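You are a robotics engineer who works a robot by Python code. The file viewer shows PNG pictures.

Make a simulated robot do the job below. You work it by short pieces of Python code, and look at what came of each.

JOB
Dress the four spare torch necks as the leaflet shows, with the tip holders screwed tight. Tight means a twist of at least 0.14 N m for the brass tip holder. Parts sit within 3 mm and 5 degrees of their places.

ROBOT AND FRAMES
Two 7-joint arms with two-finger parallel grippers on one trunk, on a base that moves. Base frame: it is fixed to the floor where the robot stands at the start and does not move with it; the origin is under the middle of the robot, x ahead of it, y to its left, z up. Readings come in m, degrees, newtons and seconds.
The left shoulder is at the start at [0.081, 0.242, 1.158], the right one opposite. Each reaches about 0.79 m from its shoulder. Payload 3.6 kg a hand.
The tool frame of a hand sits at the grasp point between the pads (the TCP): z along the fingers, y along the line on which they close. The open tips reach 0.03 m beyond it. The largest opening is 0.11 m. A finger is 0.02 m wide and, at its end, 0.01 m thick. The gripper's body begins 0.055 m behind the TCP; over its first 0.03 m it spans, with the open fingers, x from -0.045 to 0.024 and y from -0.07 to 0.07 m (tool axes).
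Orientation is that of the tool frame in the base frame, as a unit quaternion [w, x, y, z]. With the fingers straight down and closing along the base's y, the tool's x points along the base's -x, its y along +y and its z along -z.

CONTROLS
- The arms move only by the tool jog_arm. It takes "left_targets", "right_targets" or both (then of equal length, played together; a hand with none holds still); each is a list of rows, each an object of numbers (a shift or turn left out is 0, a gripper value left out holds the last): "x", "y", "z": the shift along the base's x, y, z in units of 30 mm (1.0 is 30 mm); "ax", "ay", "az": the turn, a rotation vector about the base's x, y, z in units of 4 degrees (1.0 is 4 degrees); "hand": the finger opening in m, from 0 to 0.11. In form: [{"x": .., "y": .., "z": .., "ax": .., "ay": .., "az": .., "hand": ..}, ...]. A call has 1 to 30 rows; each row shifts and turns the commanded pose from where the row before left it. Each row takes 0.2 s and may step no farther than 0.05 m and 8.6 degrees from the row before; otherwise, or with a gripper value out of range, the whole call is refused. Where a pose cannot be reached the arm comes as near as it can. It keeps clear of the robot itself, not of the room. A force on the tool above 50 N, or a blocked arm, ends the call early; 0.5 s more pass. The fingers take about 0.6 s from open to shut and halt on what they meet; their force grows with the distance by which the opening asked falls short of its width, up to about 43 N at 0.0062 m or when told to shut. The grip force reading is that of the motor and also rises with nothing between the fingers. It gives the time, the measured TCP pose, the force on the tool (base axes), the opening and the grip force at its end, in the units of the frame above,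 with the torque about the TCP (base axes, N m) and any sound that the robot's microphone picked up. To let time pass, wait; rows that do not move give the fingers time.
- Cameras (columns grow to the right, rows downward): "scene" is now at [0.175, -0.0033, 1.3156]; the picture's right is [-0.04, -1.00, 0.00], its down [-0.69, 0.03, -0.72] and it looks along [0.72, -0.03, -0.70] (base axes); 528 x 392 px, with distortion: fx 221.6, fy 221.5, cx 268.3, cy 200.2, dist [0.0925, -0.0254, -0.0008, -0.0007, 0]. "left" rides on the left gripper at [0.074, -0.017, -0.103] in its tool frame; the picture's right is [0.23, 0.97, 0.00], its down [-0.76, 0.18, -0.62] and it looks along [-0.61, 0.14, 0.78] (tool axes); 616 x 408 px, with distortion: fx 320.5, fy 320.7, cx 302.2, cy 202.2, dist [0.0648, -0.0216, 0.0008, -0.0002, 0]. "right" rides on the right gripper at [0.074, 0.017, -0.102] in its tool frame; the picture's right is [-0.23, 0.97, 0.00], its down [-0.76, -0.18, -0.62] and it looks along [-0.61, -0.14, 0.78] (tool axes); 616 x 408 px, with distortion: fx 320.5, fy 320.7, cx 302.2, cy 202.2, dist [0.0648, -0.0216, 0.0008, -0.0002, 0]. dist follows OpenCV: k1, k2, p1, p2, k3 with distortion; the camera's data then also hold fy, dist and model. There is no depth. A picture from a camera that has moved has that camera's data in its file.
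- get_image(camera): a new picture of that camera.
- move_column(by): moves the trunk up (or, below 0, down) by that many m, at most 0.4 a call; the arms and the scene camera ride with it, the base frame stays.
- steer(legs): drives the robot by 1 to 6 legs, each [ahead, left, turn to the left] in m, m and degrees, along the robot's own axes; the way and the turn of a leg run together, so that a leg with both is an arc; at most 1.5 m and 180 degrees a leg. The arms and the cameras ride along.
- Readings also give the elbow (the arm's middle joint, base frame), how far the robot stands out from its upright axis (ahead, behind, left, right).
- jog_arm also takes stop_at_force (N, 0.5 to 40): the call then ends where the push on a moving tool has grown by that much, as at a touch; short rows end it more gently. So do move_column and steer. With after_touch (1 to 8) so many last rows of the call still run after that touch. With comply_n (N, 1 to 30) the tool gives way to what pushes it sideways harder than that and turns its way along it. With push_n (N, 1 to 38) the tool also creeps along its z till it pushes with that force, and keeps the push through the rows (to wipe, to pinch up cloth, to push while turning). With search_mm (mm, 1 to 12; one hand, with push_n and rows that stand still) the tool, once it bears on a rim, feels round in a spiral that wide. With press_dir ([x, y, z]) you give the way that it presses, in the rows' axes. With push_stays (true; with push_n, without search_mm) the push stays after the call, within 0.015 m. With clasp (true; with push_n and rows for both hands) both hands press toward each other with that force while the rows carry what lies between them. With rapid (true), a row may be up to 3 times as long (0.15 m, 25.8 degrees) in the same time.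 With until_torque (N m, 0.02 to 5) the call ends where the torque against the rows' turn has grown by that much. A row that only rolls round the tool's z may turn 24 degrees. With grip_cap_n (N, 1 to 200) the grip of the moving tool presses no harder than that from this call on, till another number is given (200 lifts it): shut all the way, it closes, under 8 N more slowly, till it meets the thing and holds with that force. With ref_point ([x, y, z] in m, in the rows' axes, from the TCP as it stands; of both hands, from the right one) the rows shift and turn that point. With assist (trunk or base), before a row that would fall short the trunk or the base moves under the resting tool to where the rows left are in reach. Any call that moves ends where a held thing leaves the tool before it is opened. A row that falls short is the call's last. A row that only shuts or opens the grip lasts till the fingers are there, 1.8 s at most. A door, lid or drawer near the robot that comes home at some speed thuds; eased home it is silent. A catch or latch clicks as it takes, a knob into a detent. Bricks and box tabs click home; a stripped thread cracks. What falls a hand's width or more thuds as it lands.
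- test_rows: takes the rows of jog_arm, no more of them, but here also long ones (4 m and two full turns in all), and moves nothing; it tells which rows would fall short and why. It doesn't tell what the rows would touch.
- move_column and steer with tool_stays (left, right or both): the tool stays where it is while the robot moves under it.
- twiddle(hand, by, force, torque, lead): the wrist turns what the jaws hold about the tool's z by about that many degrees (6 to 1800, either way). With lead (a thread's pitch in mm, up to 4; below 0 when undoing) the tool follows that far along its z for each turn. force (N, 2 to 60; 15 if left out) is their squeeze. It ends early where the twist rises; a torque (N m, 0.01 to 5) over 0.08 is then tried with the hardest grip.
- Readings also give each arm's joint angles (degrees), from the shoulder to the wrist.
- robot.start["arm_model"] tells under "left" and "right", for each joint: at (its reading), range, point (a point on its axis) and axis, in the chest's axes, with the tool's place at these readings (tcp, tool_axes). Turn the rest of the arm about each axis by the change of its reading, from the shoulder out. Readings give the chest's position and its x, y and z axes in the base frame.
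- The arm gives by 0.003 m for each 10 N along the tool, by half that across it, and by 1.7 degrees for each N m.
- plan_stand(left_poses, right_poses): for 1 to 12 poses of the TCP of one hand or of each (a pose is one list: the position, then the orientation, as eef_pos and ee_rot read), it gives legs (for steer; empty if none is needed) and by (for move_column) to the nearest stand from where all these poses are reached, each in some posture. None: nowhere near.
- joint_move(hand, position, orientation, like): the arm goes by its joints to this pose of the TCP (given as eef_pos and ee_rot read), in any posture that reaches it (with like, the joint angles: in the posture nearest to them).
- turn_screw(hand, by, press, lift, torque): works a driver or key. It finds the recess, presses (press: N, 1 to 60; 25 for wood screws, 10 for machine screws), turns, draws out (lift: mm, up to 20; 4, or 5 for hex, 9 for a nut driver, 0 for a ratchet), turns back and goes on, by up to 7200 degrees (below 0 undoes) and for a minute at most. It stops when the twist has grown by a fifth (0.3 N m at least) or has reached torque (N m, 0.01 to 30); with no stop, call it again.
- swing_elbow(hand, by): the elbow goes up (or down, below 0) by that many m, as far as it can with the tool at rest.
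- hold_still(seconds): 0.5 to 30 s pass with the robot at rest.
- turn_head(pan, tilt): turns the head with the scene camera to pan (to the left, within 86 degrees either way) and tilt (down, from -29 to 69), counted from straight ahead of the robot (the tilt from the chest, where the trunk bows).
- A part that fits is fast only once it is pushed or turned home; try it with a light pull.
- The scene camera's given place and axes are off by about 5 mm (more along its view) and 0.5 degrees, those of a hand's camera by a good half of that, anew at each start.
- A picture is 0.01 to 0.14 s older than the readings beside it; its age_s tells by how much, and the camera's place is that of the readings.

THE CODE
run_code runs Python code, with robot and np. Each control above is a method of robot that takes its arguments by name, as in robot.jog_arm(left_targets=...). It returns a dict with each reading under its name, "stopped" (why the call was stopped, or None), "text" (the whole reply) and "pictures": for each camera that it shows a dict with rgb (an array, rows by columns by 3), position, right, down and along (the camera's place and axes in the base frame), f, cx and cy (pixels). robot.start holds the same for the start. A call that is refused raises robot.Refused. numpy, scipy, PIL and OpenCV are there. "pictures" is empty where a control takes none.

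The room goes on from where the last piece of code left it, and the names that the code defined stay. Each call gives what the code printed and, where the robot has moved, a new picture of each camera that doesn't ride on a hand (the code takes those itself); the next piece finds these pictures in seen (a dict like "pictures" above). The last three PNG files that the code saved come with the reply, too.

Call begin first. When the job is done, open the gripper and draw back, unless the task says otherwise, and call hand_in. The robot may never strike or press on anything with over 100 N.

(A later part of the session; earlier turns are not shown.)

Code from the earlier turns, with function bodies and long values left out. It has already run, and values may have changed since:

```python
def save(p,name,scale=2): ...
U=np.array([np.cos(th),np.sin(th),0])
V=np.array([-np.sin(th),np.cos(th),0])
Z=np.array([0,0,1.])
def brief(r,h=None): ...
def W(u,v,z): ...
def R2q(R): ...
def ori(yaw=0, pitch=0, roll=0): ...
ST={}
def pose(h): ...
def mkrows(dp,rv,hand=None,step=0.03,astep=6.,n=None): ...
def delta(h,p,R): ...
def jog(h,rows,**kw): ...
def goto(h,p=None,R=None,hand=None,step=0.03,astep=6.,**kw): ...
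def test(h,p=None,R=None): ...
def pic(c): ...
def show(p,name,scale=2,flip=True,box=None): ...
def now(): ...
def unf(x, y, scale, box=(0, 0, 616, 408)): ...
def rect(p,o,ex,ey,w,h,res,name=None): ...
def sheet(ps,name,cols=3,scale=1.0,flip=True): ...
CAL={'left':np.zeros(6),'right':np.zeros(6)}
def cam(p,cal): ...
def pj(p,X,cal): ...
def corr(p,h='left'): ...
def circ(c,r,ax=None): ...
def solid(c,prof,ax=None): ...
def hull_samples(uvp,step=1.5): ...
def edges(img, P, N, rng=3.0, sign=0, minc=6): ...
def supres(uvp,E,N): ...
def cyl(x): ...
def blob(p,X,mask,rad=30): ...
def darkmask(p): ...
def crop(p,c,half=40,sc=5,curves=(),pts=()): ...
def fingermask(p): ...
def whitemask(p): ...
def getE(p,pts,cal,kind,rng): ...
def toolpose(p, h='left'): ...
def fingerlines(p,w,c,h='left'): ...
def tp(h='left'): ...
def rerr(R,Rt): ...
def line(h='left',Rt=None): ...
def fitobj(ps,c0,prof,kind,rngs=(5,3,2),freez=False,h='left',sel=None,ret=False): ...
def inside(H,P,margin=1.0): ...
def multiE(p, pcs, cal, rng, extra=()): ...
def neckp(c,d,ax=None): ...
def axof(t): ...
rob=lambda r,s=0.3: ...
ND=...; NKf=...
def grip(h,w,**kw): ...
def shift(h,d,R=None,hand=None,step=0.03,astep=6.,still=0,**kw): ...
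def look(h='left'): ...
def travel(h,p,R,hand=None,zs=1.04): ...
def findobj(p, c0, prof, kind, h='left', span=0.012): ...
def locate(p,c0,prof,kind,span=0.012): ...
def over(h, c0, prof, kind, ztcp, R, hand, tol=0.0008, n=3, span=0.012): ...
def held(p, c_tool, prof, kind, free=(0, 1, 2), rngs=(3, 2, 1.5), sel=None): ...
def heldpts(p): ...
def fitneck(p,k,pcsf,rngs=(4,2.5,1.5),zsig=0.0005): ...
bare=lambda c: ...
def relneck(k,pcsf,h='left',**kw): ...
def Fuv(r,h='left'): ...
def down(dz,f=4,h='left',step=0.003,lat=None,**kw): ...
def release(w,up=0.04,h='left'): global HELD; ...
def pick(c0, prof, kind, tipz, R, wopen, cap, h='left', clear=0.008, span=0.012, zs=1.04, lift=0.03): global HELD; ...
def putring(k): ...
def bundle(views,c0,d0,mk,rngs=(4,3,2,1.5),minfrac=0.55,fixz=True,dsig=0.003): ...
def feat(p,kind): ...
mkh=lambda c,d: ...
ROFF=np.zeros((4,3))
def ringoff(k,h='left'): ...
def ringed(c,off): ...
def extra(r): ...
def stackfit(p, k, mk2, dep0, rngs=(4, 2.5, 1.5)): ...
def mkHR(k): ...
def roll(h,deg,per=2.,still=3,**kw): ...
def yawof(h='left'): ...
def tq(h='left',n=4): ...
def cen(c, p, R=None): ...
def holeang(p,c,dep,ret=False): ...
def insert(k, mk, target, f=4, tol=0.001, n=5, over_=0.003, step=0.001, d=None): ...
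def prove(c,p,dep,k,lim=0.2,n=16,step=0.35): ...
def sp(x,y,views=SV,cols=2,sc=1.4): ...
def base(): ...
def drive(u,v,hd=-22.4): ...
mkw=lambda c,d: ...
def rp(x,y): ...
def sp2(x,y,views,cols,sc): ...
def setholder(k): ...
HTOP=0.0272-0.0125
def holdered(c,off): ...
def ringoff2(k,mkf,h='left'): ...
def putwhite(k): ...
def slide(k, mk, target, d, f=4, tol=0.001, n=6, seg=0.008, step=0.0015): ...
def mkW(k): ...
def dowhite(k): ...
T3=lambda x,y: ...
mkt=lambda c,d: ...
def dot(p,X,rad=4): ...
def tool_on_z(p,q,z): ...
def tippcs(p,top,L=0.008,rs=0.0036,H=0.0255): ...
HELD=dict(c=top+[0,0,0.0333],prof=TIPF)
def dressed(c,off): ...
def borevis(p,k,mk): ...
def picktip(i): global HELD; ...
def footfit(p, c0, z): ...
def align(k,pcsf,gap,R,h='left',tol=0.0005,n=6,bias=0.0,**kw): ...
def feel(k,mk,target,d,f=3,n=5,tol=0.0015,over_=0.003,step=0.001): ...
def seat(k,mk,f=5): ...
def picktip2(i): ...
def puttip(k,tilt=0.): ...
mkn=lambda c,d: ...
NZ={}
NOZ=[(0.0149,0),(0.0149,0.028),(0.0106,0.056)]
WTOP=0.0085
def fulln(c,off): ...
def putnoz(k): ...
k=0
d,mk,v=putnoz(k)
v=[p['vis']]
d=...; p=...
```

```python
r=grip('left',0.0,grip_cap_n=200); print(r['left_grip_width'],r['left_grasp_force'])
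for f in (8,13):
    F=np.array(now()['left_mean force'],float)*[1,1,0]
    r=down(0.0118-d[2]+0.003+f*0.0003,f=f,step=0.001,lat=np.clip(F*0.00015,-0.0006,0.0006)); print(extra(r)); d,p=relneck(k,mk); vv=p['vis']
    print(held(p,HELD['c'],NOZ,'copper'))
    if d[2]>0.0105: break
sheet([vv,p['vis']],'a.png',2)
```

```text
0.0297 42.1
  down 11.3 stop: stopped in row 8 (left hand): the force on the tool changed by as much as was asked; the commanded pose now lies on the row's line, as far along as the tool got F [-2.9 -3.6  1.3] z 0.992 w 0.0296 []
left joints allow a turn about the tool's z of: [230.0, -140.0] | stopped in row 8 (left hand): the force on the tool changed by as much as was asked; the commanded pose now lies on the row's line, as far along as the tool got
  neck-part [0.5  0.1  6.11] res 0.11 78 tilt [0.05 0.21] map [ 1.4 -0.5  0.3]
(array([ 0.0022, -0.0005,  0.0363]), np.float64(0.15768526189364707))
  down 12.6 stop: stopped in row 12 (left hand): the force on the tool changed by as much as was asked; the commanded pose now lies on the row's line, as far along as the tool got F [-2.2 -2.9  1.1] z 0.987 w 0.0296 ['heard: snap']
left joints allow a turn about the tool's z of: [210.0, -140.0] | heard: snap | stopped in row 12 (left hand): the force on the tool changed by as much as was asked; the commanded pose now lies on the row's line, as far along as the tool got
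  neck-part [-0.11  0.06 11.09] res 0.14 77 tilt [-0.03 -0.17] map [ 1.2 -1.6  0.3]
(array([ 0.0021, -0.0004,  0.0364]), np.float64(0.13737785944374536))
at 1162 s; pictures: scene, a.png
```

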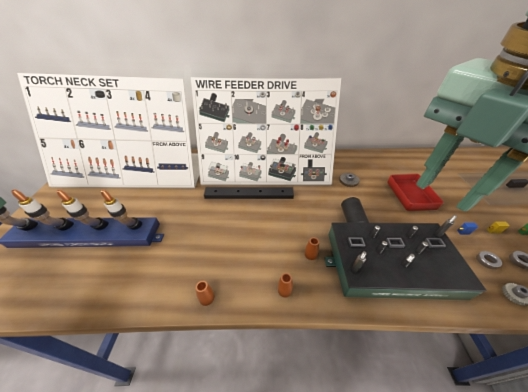

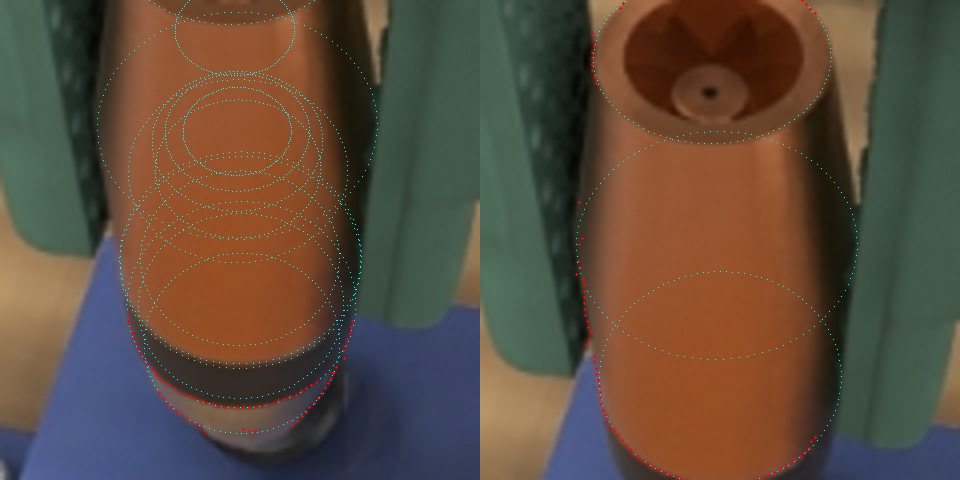

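```python
def pulltest(k,mk,d0):
    F=np.array(now()['left_mean force'],float)*[1,1,0]
    if np.linalg.norm(F)>1.5: shift('left',np.clip(F*0.00015,-0.0007,0.0007))
    r=jog('left',mkrows(0.003*Z,np.zeros(3),None,0.0005),stop_at_force=3); s=r['stopped']; F=Fuv(r); d,p=relneck(k,mk)
    print('  pull: stop',bool(s),F,'rose',round((d0[2]-d[2])*1000,1),extra(r))
    r=down(0.005,f=6,step=0.001); d,p=relneck(k,mk); return d,p
d,p=pulltest(k,mk,d)
release(0.045,0.06)
```

```text
neck-part [-0.11  0.08 11.06] res 0.13 79 tilt [-0.01 -0.28] map [ 1.2 -1.7  0.3]
  pull: stop True [ 1.3 -0.4 -0.6] rose 0.0 left joints allow a turn about the tool's z of: [230.0, -140.0] | stopped in row 6 (left hand): the force on the tool changed by as much as was asked; the commanded pose now lies on the row's line, as far along as the tool got
  down 5.0 stop: stopped in row 5 (left hand): the force on the tool changed by as much as was asked; the commanded pose now lies on the row's line, as far along as the tool got F [-1.2 -1.3 -0.8] z 0.987 w 0.0296 []
  neck-part [-0.09  0.08 11.04] res 0.14 76 tilt [-0.   -0.15] map [ 1.2 -1.6  0.3]
at 1170 s; pictures: scene
```

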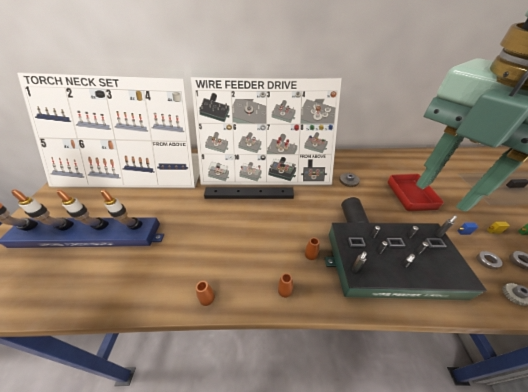

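```python
def donoz(k):
    d,mk,v=putnoz(k)
    d,p,r=feel(k,mk,-WTOP+0.005,d,f=3.5,n=4,over_=0.001)
    if d[2]<-WTOP+0.003: sheet(v+[p['vis']],'a.png',3); raise RuntimeError('not entered')
    d,p,r=slide(k,mk,0.0058,d,n=3,tol=0.0013); v.append(p['vis'])
    if d[2]<0.004: sheet(v,'a.png',3); raise RuntimeError('stuck early')
    r=grip('left',0.0,grip_cap_n=200); snap=False
    for f in (14,18):
        F=np.array(now()['left_mean force'],float)*[1,1,0]
        r=down(0.0115-d[2]+0.003+f*0.0003,f=f,step=0.001,lat=np.clip(F*0.00015,-0.0006,0.0006)); snap|='snap' in r['text']; d,p=relneck(k,mk)
        if snap: break
    v.append(p['vis'])
    if not snap or d[2]<0.0098: sheet(v,'a.png',4,0.8); raise RuntimeError('no snap')
    d,p=pulltest(k,mk,d); release(0.045,0.06); return v
r=goto('left',np.r_[pose('left')[0][:2],1.08])
v=pick(NZ['nzB'],NOZ,'copper',0.007,ori(0),0.05,25,zs=1.08)
v+=donoz(1); sheet(v,'a.png',6,0.6)
```

```text
off [  0.6   0.5 -14.7] res 0.2 tilt [-0.04 -0.1  -0.19]
  off [ 0.1  0.2 -0.5] res 0.23 tilt [-0.09 -0.06 -0.22]
  at grip [ -0.2  -0.8 -37.4] 0.5
  grip w 0.0299 f 26.1 F [ 0.2  0.1 -0.1]
  held [ 0.3  0.  37.4] [ 1.3 -0.4 36. ] 0.23 [ 0.8 -0.3 36.7] 0.39 w 0.0299
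  ring offset [0.29 0.11 0.  ] -> [-0.19 -0.1   0.  ] [74, 53, 19] 0.2
  neck-part [  1.62  -1.11 -55.64] res 0.17 146 tilt [-0.1  -0.26] map [ 0.1 -0.3  1.1]
  neck-part [ -0.39  -0.2  -45.81] res 0.16 141 tilt [-0.05 -0.03] map [0.1 0.1 0.1]
  down 33.5 stop: None F [ 0.2  0.2 -1. ] z 1.0129 w 0.0299 []
  neck-part [ -1.29   0.63 -13.64] res 0.2 143 tilt [-0.08 -0.13] map [-0.1 -1.  -1. ]
  neck-part [ -0.86   0.48 -13.8 ] res 0.16 143 tilt [-0.08 -0.13] map [-0.1 -1.  -1.1]
  neck-part [  0.81   0.22 -13.91] res 0.19 131 tilt [-0.12 -0.11] map [ 1.5 -0.3  0.3]
  down 11.4 stop: None F [ 0.2 -0.1 -1. ] z 0.9997 w 0.0299 []
  neck-part [ 0.07 -1.02 -1.36] res 0.36 111 tilt [-0.11 -0.16] map [-0.7 -0.  -0.1]
  down 10.2 stop: stopped in row 6 (left hand): the force on the tool changed by as much as was asked; the commanded pose now lies on the row's line, as far along as the tool got F [-1.4 -0.5 -0.1] z 0.9949 w 0.0299 []
  neck-part [0.55 0.01 3.82] res 0.22 77 tilt [-0.01 -0.11] map [-0.   0.6 -0.4]
  down 5.0 stop: stopped in row 3 (left hand): the force on the tool changed by as much as was asked; the commanded pose now lies on the row's line, as far along as the tool got F [-2.4 -1.1 -0.5] z 0.995 w 0.0299 []
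  neck-part [ 0.47 -0.    3.69] res 0.21 77 tilt [-0.01 -0.1 ] map [-0.   0.7 -0.4]
  down 5.1 stop: stopped in row 3 (left hand): the force on the tool changed by as much as was asked; the commanded pose now lies on the row's line, as far along as the tool got F [ 0.7 -0.9 -1.6] z 0.9941 w 0.0299 []
  neck-part [1.07 0.09 3.79] res 0.2 71 tilt [-0.07 -0.18] map [ 1.1 -0.1  0.6]
Traceback (most recent call last):
  File "code106", line 18, in <module>
    v+=donoz(1); sheet(v,'a.png',6,0.6)
       ~~~~~^^^
  File "code106", line 7, in donoz
    if d[2]<0.004: sheet(v,'a.png',3); raise RuntimeError('stuck early')
                                       ^^^^^^^^^^^^^^^^^^^^^^^^^^^^^^^^^
RuntimeError: stuck early
at 1199 s; pictures: scene, a.png
```

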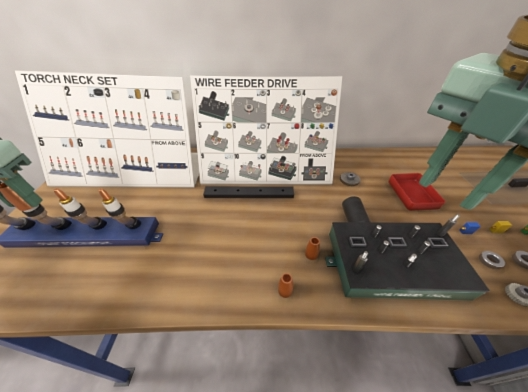

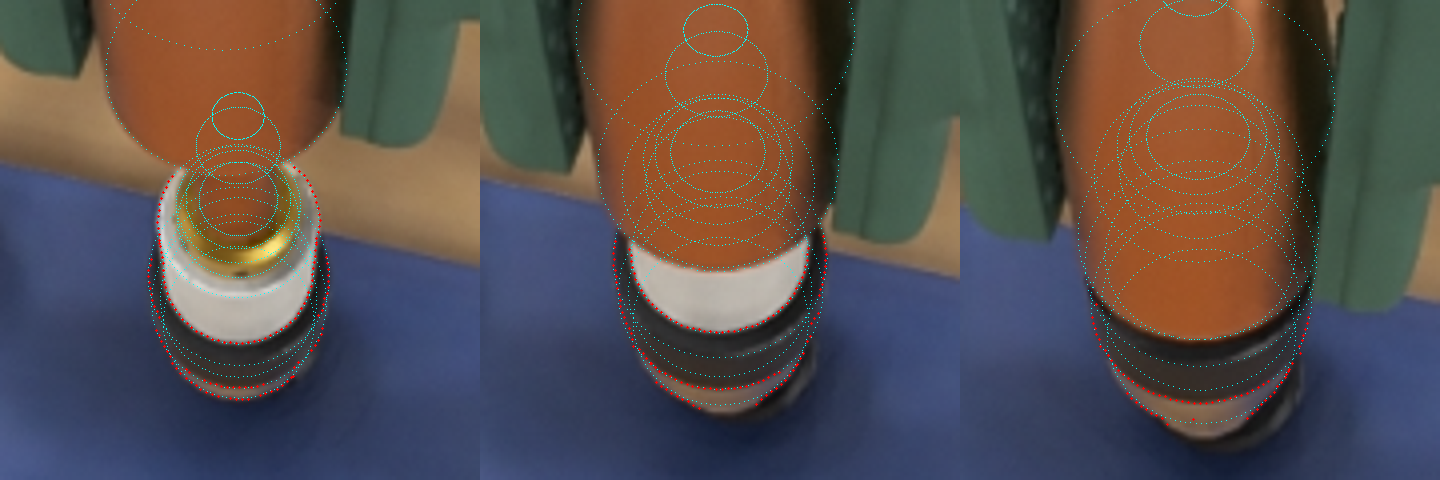

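```python
k=1; mk=lambda c:fulln(c,ROFF[k])
def snapit(k,mk,d):
    r=grip('left',0.0,grip_cap_n=200); snap=False
    for f in (9,14,17):
        F=np.array(now()['left_mean force'],float)*[1,1,0]
        r=down(0.0115-d[2]+0.003+f*0.0003,f=f,step=0.001,lat=np.clip(F*0.00015,-0.0006,0.0006)); snap|='snap' in r['text']; d,p=relneck(k,mk)
        if snap and d[2]>0.0098: break
    return d,p,snap
d,p=relneck(k,mk); d,p,snap=snapit(k,mk,d); print(snap); sheet([p['vis']],'a.png',1)
```

```text
neck-part [1.06 0.11 3.78] res 0.22 76 tilt [-0.07 -0.17] map [ 1.  -0.1  0.6]
  down 13.4 stop: stopped in row 9 (left hand): the force on the tool changed by as much as was asked; the commanded pose now lies on the row's line, as far along as the tool got F [-1.4 -0.6  2. ] z 0.9912 w 0.0296 []
  neck-part [0.98 0.03 6.6 ] res 0.18 75 tilt [-0.08  0.03] map [0.3 1.3 0.6]
  down 12.1 stop: None F [-2.  -0.7 13.3] z 0.987 w 0.0296 ['heard: snap']
  neck-part [ 0.98  0.06 11.47] res 0.2 74 tilt [-0.02 -0.24] map [0.4 0.8 0.1]
True
at 1206 s; pictures: scene, a.png
```

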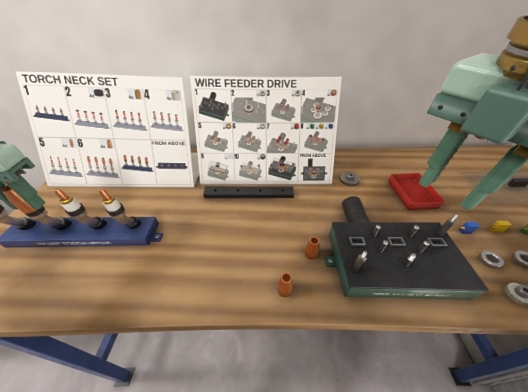

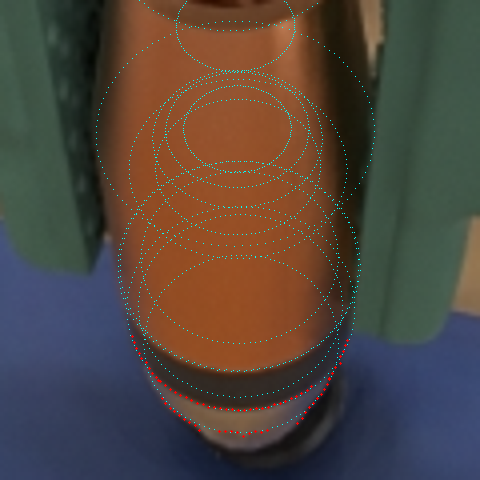

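```python
def unload():
    for i in range(3):
        F=np.array(now()['left_mean force'],float)
        if F[2]<2.5: break
        shift('left',Z*F[2]*0.00025)
unload(); d,p=pulltest(k,mk,d); release(0.045,0.06)
def donoz(k):
    d,mk,v=putnoz(k)
    d,p,r=feel(k,mk,-WTOP+0.005,d,f=3.5,n=4,over_=0.001)
    if d[2]<-WTOP+0.003: sheet(v+[p['vis']],'a.png',3); raise RuntimeError('not entered')
    d,p,r=slide(k,mk,0.005,d,n=3,tol=0.002); v.append(p['vis'])
    if d[2]<0.002: sheet(v,'a.png',3); raise RuntimeError('stuck early')
    d,p,snap=snapit(k,mk,d); v.append(p['vis'])
    if not snap or d[2]<0.0098: sheet(v,'a.png',4,0.8); raise RuntimeError('no snap')
    unload(); d,p=pulltest(k,mk,d); release(0.045,0.06); return v
r=goto('left',np.r_[pose('left')[0][:2],1.08])
print(test('left',NZ['nzC']+0.037*Z,ori(0)))
v=pick(NZ['nzC'],NOZ,'copper',0.007,ori(0),0.05,25,zs=1.08)
v+=donoz(2); sheet(v,'a.png',6,0.6)
```

```text
neck-part [ 1.12  0.1  11.11] res 0.17 71 tilt [-0.11 -0.01] map [0.  0.2 0.5]
  pull: stop True [-1.1 -0.5 -1.4] rose 0.4 left joints allow a turn about the tool's z of: [250.0, -120.0] | stopped in row 3 (left hand): the force on the tool changed by as much as was asked; the commanded pose now lies on the row's line, as far along as the tool got
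  down 5.0 stop: stopped in row 4 (left hand): the force on the tool changed by as much as was asked; the commanded pose now lies on the row's line, as far along as the tool got F [-2.2 -0.3  1.4] z 0.987 w 0.0296 []
  neck-part [ 1.16  0.09 11.06] res 0.19 72 tilt [-0.11 -0.03] map [0.  0.1 0.5]
every row is in reach
  off [ -2.1   1.8 -11.7] res 0.19 tilt [ 0.03  0.18 -0.31]
  off [ 0.8 -0.2 -1. ] res 0.22 tilt [ 0.05  0.07 -0.38]
  at grip [ -0.5  -1.2 -35.4] 0.32
  grip w 0.0301 f 15.4 F [-0.2 -0.2  0.2]
  held [ 0.3  0.  35.4] [ 1.  -0.4 35.8] 0.21 [ 1.1 -0.4 35.6] 0.28 w 0.0301
  ring offset [ 0.4 -0.3  0. ] -> [-0.37 -0.08  0.  ] [75, 53, 19] 0.14
  neck-part [  0.62   0.52 -56.04] res 0.12 149 tilt [ 0.09 -0.04] map [ 1.1 -1.1  0.4]
  neck-part [  0.97  -1.5  -46.63] res 0.14 141 tilt [-0.01 -0.06] map [1.7 0.2 0.2]
  neck-part [ -0.3   -0.54 -45.81] res 0.12 146 tilt [ 0.09 -0.05] map [0.9 0.2 0.2]
  down 33.5 stop: None F [ 0.1 -0.  -1.4] z 1.0115 w 0.0301 []
  neck-part [  0.07  -0.51 -14.13] res 0.1 129 tilt [-0.05  0.05] map [-0.1  0.1 -0.1]
  neck-part [  0.28   0.19 -12.07] res 0.12 130 tilt [0.03 0.03] map [ 1.2 -0.4 -0.8]
  down 9.6 stop: None F [ 0.2  0.2 -0.6] z 0.9993 w 0.0301 []
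  neck-part [ 0.71 -0.14 -1.5 ] res 0.23 103 tilt [ 0.07 -0.01] map [ 0.5 -1.2 -0.6]
  down 9.5 stop: stopped in row 6 (left hand): the force on the tool changed by as much as was asked; the commanded pose now lies on the row's line, as far along as the tool got F [-1.9 -0.8 -0.8] z 0.9939 w 0.0301 []
  neck-part [ 0.01 -0.1   3.6 ] res 0.16 85 tilt [0.08 0.17] map [ 0.2 -1.  -0.2]
  down 13.6 stop: stopped in row 9 (left hand): the force on the tool changed by as much as was asked; the commanded pose now lies on the row's line, as far along as the tool got F [-1.5  0.6  0.9] z 0.9907 w 0.0297 []
  neck-part [ 0.34 -0.01  6.03] res 0.15 74 tilt [0.1  0.04] map [0.9 0.3 0.5]
  down 12.7 stop: stopped in row 13 (left hand): the force on the tool changed by as much as was asked; the commanded pose now lies on the row's line, as far along as the tool got F [-2.   0.2  1.7] z 0.985 w 0.0297 ['heard: snap']
  neck-part [ 0.1  -0.1  11.64] res 0.22 76 tilt [ 0.12 -0.07] map [ 1.1 -0.8  0.6]
  neck-part [ 0.1  -0.08 11.64] res 0.19 74 tilt [ 0.11 -0.16] map [ 1.1 -0.8  0.7]
  pull: stop True [ 1.3 -0.9 -1.8] rose -0.0 left joints allow a turn about the tool's z of: [260.0, -110.0] | stopped in row 5 (left hand): the force on the tool changed by as much as was asked; the commanded pose now lies on the row's line, as far along as the tool got
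  down 5.0 stop: stopped in row 5 (left hand): the force on the tool changed by as much as was asked; the commanded pose now lies on the row's line, as far along as the tool got F [-1.3 -0.9 -0.6] z 0.985 w 0.0297 []
  neck-part [ 0.1  -0.06 11.64] res 0.18 75 tilt [ 0.1  -0.01] map [ 1.1 -0.9  0.7]
at 1258 s; pictures: scene, a.png
```

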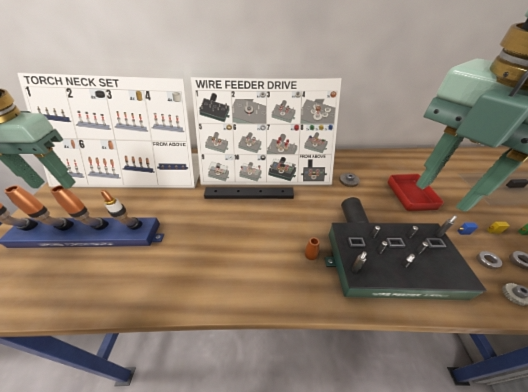

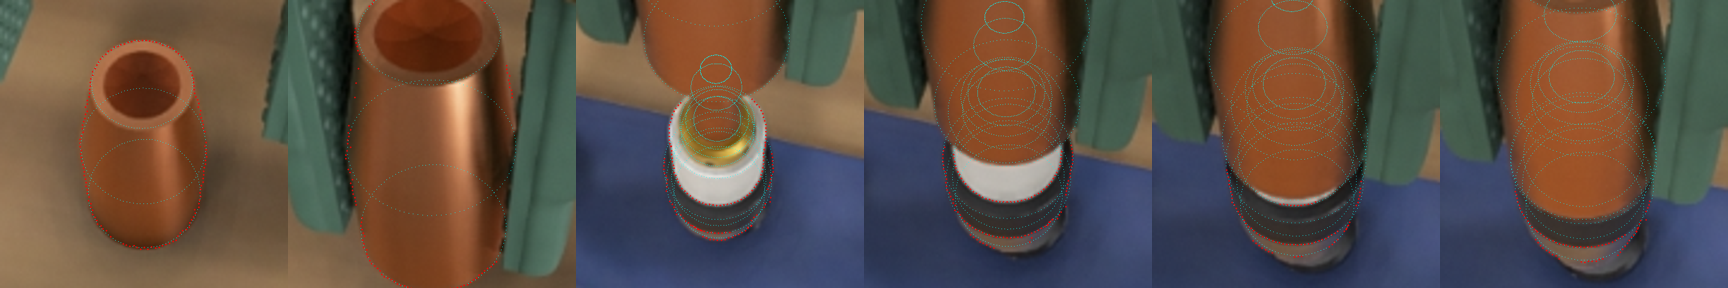

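```python
r=goto('left',W(0.60,0.55,1.09),ori(-30))
r=goto('right',pose('right')[0]-0.10*V-0.03*U); brief(r,'right')
drive(0.13,0.21)
print(test('left',NZ['nzD']+0.25*Z,ori(-105))); print(test('left',NZ['nzD']+0.037*Z,ori(-105)))
v=pick(NZ['nzD'],NOZ,'copper',0.008,ori(-105),0.048,25,zs=1.06); sheet(v,'a.png',2,0.8)
```

```text
t=1260.9 stop=None
 right: pos=[ 0.4302 -0.2158  1.1456] q=[-0.001  0.777 -0.63  -0.001] F=[-0.7  0.3  0.7] T=[-0.01 -0.01 -0.01] w=0.0361 gf=0.1 J=[128.7, 71.7, -85.0, 124.7, -119.1, 143.2, 57.7]
 right joints allow a turn about the tool's z of: [120.0, -230.0]
  base (array([0.1273, 0.2096]), -22.2) None 
every row is in reach
every row is in reach
  off [  2.    2.1 -10.8] res 0.19 tilt [-0.05  0.04  0.28]
  off [ 0.   0.2 -0.8] res 0.29 tilt [0.07 0.09 0.3 ]
  at grip [ -0.    0.9 -38.5] 0.37
  grip w 0.0298 f 20.4 F [ 0.1  0.1 -0.4]
  held [ 0.9  0.  38.5] [ 1.3 -0.5 36.9] 0.2 [ 0.8 -0.2 37.7] 0.41 w 0.0298
at 1273 s; pictures: scene, a.png
```

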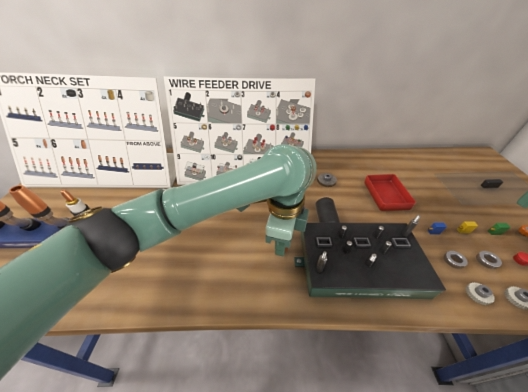

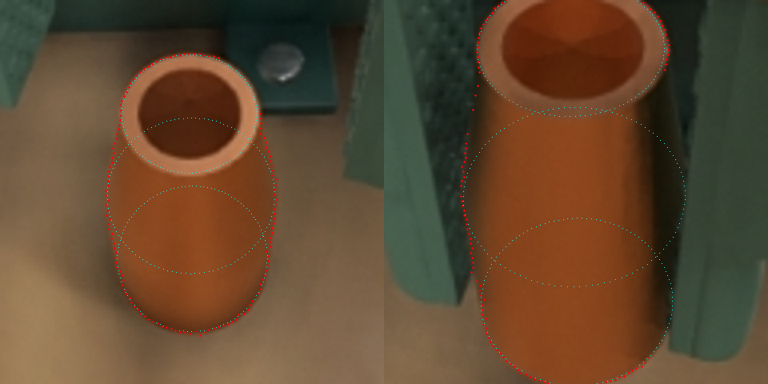

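```python
r=goto('left',np.r_[pose('left')[0][:2],1.06],stop_at_force=10); print(r['stopped'])
r=goto('left',W(0.60,0.40,1.08),ori(0),step=0.04,astep=8)
v=donoz(3); sheet(v,'a.png',4,0.8)
```

```text
None
  ring offset [ 0.45 -0.29  0.  ] -> [ 0.04 -0.18  0.  ] [74, 55, 19] 0.15
  neck-part [  0.22   0.39 -52.93] res 0.13 145 tilt [-0.09 -0.14] map [-0.  -0.1 -0.7]
  neck-part [  1.23   0.6  -46.42] res 0.16 147 tilt [-0.17 -0.18] map [0. 0. 0.]
  down 33.5 stop: None F [ 0.3 -0.3 -1.2] z 1.0122 w 0.0298 []
  neck-part [  1.69   0.2  -12.86] res 0.14 125 tilt [-0.23 -0.17] map [ 0.7 -0.9  0. ]
  neck-part [  1.14   0.17 -12.72] res 0.17 124 tilt [-0.15 -0.29] map [-0.4  0.6  0. ]
  neck-part [  1.06   0.26 -12.85] res 0.19 125 tilt [-0.15 -0.31] map [-0.5  0.6  0. ]
  neck-part [  0.48   0.19 -12.97] res 0.17 127 tilt [-0.15 -0.29] map [-0.5  0.6 -0. ]
  down 10.5 stop: None F [-0.  -0.1 -0.6] z 1.0012 w 0.0298 []
  neck-part [ 0.31  0.01 -1.74] res 0.27 116 tilt [-0.26 -0.22] map [ 0.2  0.8 -0.2]
  down 9.7 stop: stopped in row 7 (left hand): the force on the tool changed by as much as was asked; the commanded pose now lies on the row's line, as far along as the tool got F [-1.4 -0.5 -1.2] z 0.9953 w 0.0298 []
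  neck-part [ 0.33 -0.05  3.64] res 0.16 81 tilt [-0.22 -0.11] map [-0.2 -0.7  0.3]
  down 13.6 stop: stopped in row 8 (left hand): the force on the tool changed by as much as was asked; the commanded pose now lies on the row's line, as far along as the tool got F [-1.7 -1.4 -0.1] z 0.9924 w 0.029 []
  neck-part [0.56 0.37 5.96] res 0.14 80 tilt [-0.04 -0.05] map [-0.4  0.1  1. ]
  down 12.7 stop: stopped in row 14 (left hand): the force on the tool changed by as much as was asked; the commanded pose now lies on the row's line, as far along as the tool got F [-4.1 -1.1  0.2] z 0.9883 w 0.029 ['heard: snap']
  neck-part [ 0.43  0.59 11.11] res 0.19 82 tilt [-0.15  0.06] map [ 0.4  0.1 -0.1]
  neck-part [ 0.41  0.6  11.16] res 0.19 82 tilt [-0.06  0.03] map [ 0.4  0.1 -0.1]
  pull: stop True [-2.2 -0.8 -1.7] rose -0.0 left joints allow a turn about the tool's z of: [270.0, -110.0] | stopped in row 5 (left hand): the force on the tool changed by as much as was asked; the commanded pose now lies on the row's line, as far along as the tool got
  down 5.0 stop: stopped in row 5 (left hand): the force on the tool changed by as much as was asked; the commanded pose now lies on the row's line, as far along as the tool got F [-1.4 -2.6  0.2] z 0.9883 w 0.029 []
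  neck-part [ 0.26  0.52 11.56] res 0.15 81 tilt [-0.21 -0.14] map [-0.2  0.6 -0.5]
at 1311 s; pictures: scene, a.png
```

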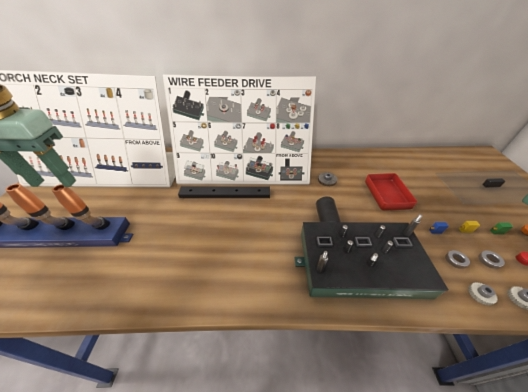

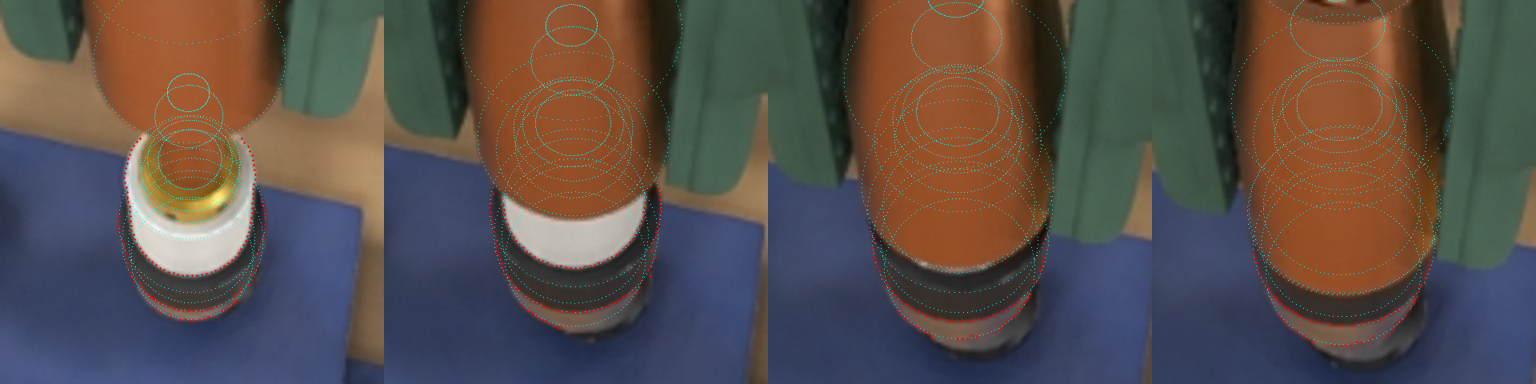

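```python
r=goto('left',W(0.58,0.60,1.10),ori(0),hand=0.11)
drive(0.115,0.33)
HV=[]
for (u,v,z,pt) in [(0.56,0.80,1.05,40),(0.56,0.65,1.05,40),(0.675,0.80,1.08,-10),(0.675,0.65,1.08,-10)]:
    if pt<0 and len(HV)==2: goto('left',W(0.58,0.70,1.10),ori(0,0))
    r=goto('left',W(u,v,z),ori(0,pt)); 
    if r['stopped'] or 'reach' in r['text']: brief(r,'left')
    HV.append(look())
vs=[];vt=[]
mkN=lambda k:(lambda c,dep:[(solid(c-dep*Z,NOZ),'copper',[]),(solid(c+ROFF[k],[(0.015,-ND[4]),(0.015,-ND[4]+0.011)]),'col',[0])])
for k,i in [(0,0),(1,0),(2,1),(3,1)]:
    p=HV[i]; c,dep=stackfit(p,k,mkN(k),0.0115); vs.append(crop(p,pj(p,c+0.008*Z,CAL['left'])[0],70,3))
    p=HV[i+2]; vt.append(crop(p,pj(p,NKf[k]+0.04*Z,CAL['left'])[0],42,5))
sheet(vs+vt,'b.png',4); sheet(HV[:2],'a.png',2,1.3)
```

```text
base (array([0.1146, 0.3273]), -22.4) None 
  depth 11.8 res 0.16 [144, 50] neck-tip [ 58.   51.  -64.8] tilt [ -0.  -40.1  -0.3]
  depth 12.48 res 0.23 [161, 53] neck-tip [ 57.9 -28.7 -64.2] tilt [ -0.  -40.1  -0.3]
  depth 11.63 res 0.18 [149, 49] neck-tip [ 61.9  42.3 -63. ] tilt [ -0.1 -40.2  -0.1]
  depth 11.9 res 0.2 [165, 53] neck-tip [ 61.6 -38.2 -62.7] tilt [ -0.1 -40.2  -0.1]
at 1324 s; pictures: scene, b.png, a.png
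```

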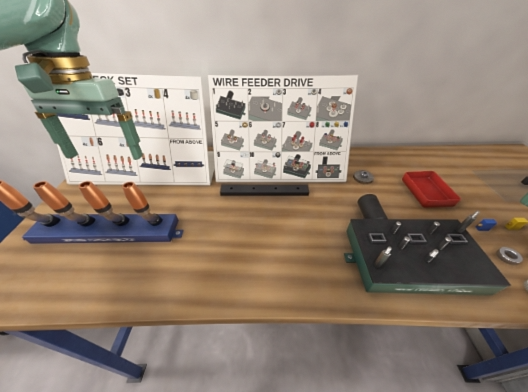

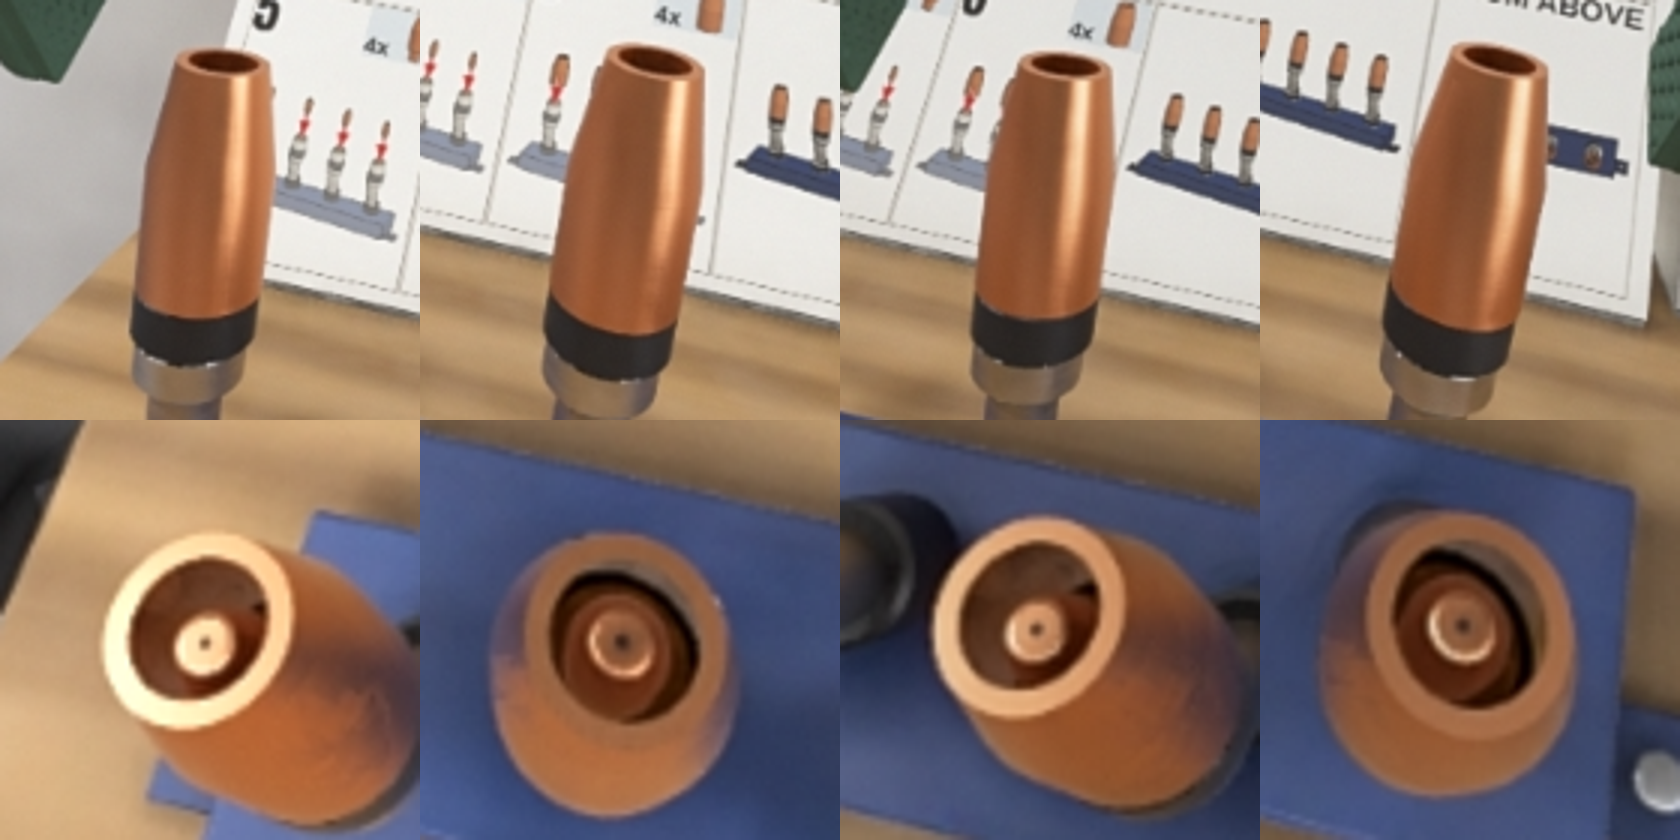

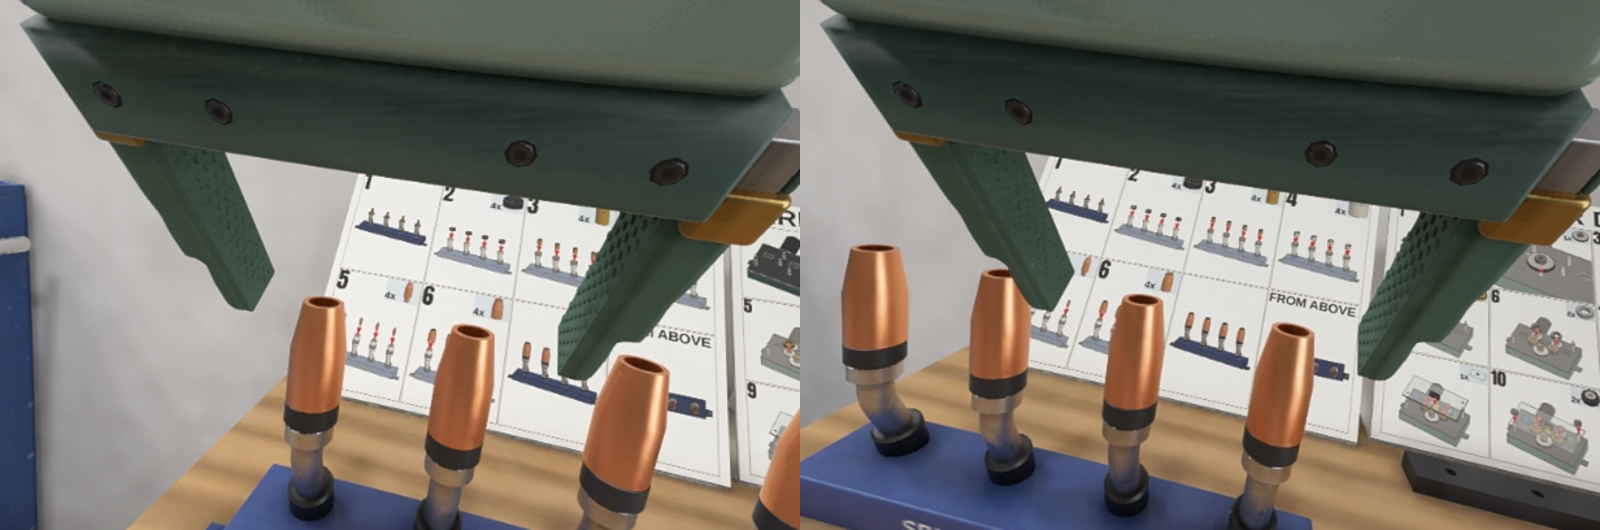

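```python
r=goto('left',W(0.60,0.65,1.14),ori(0),hand=0.11); r=goto('left',W(0.50,0.64,1.18),ori(0))
r=grip('right',0.11)
drive(0.02,0.28); brief(ST)
robot.turn_head(pan=-35,tilt=42); pa2=pic('scene'); save(pa2,'a.png',2)
robot.turn_head(pan=10,tilt=40); pb2=pic('scene'); save(pb2,'b.png',2)
```

```text
base (array([0.0221, 0.2815]), -22.2) None 
t=1329.9 stop=None
 left: pos=[0.6228 0.3876 1.1723] q=[0.002 0.197 0.98  0.   ] F=[-0.6  0.5 -0.2] T=[ 0.02  0.01 -0.03] w=0.1097 gf=0.0 J=[169.0, 54.2, -136.9, 110.6, 163.9, -113.1, 78.1]
 right: pos=[ 0.3336 -0.1723  1.1464] q=[ 0.001  0.778 -0.629 -0.001] F=[ 0.9 -1.  -0.3] T=[ 0.   -0.06  0.01] w=0.1101 gf=0.2 J=[130.0, 71.3, -85.1, 124.3, -119.4, 144.8, 56.9]
at 1333 s; pictures: scene, a.png, b.png
```

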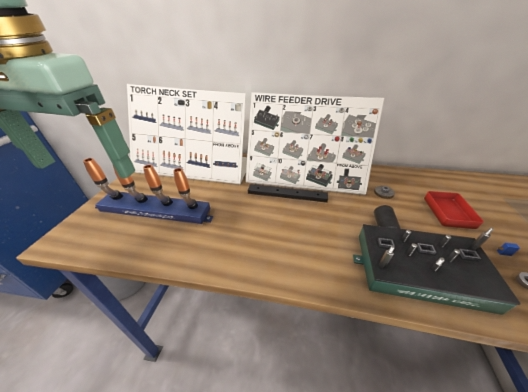

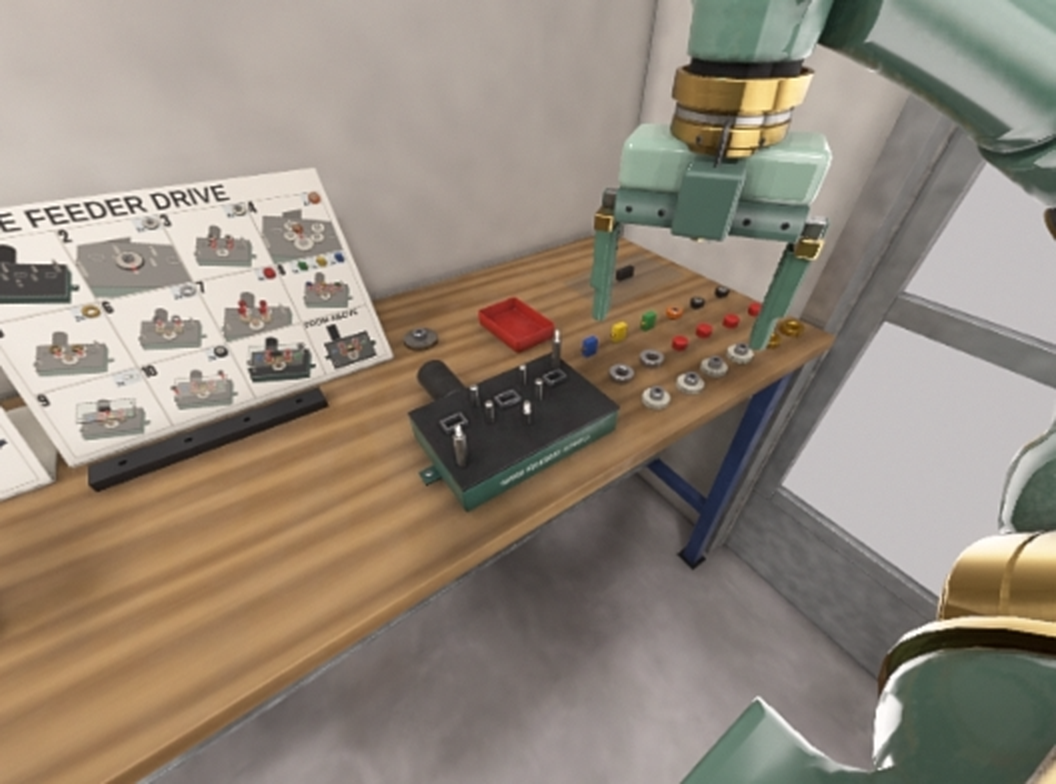

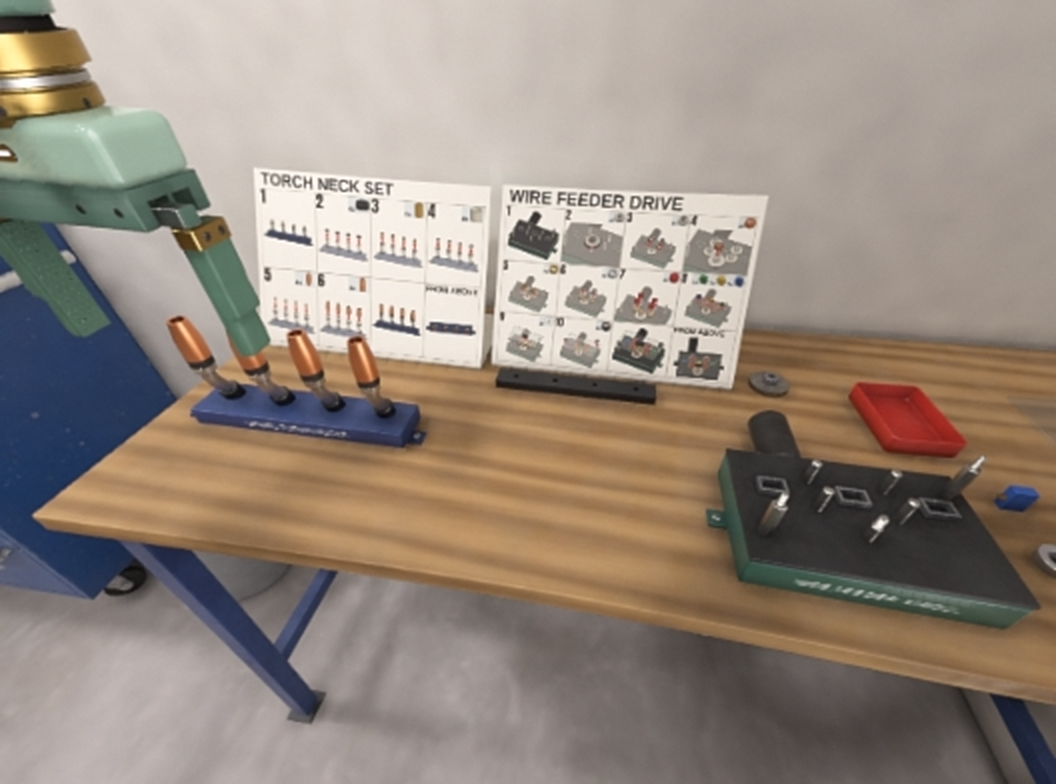

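Request:
hand_in()

```text
Handed in.
```

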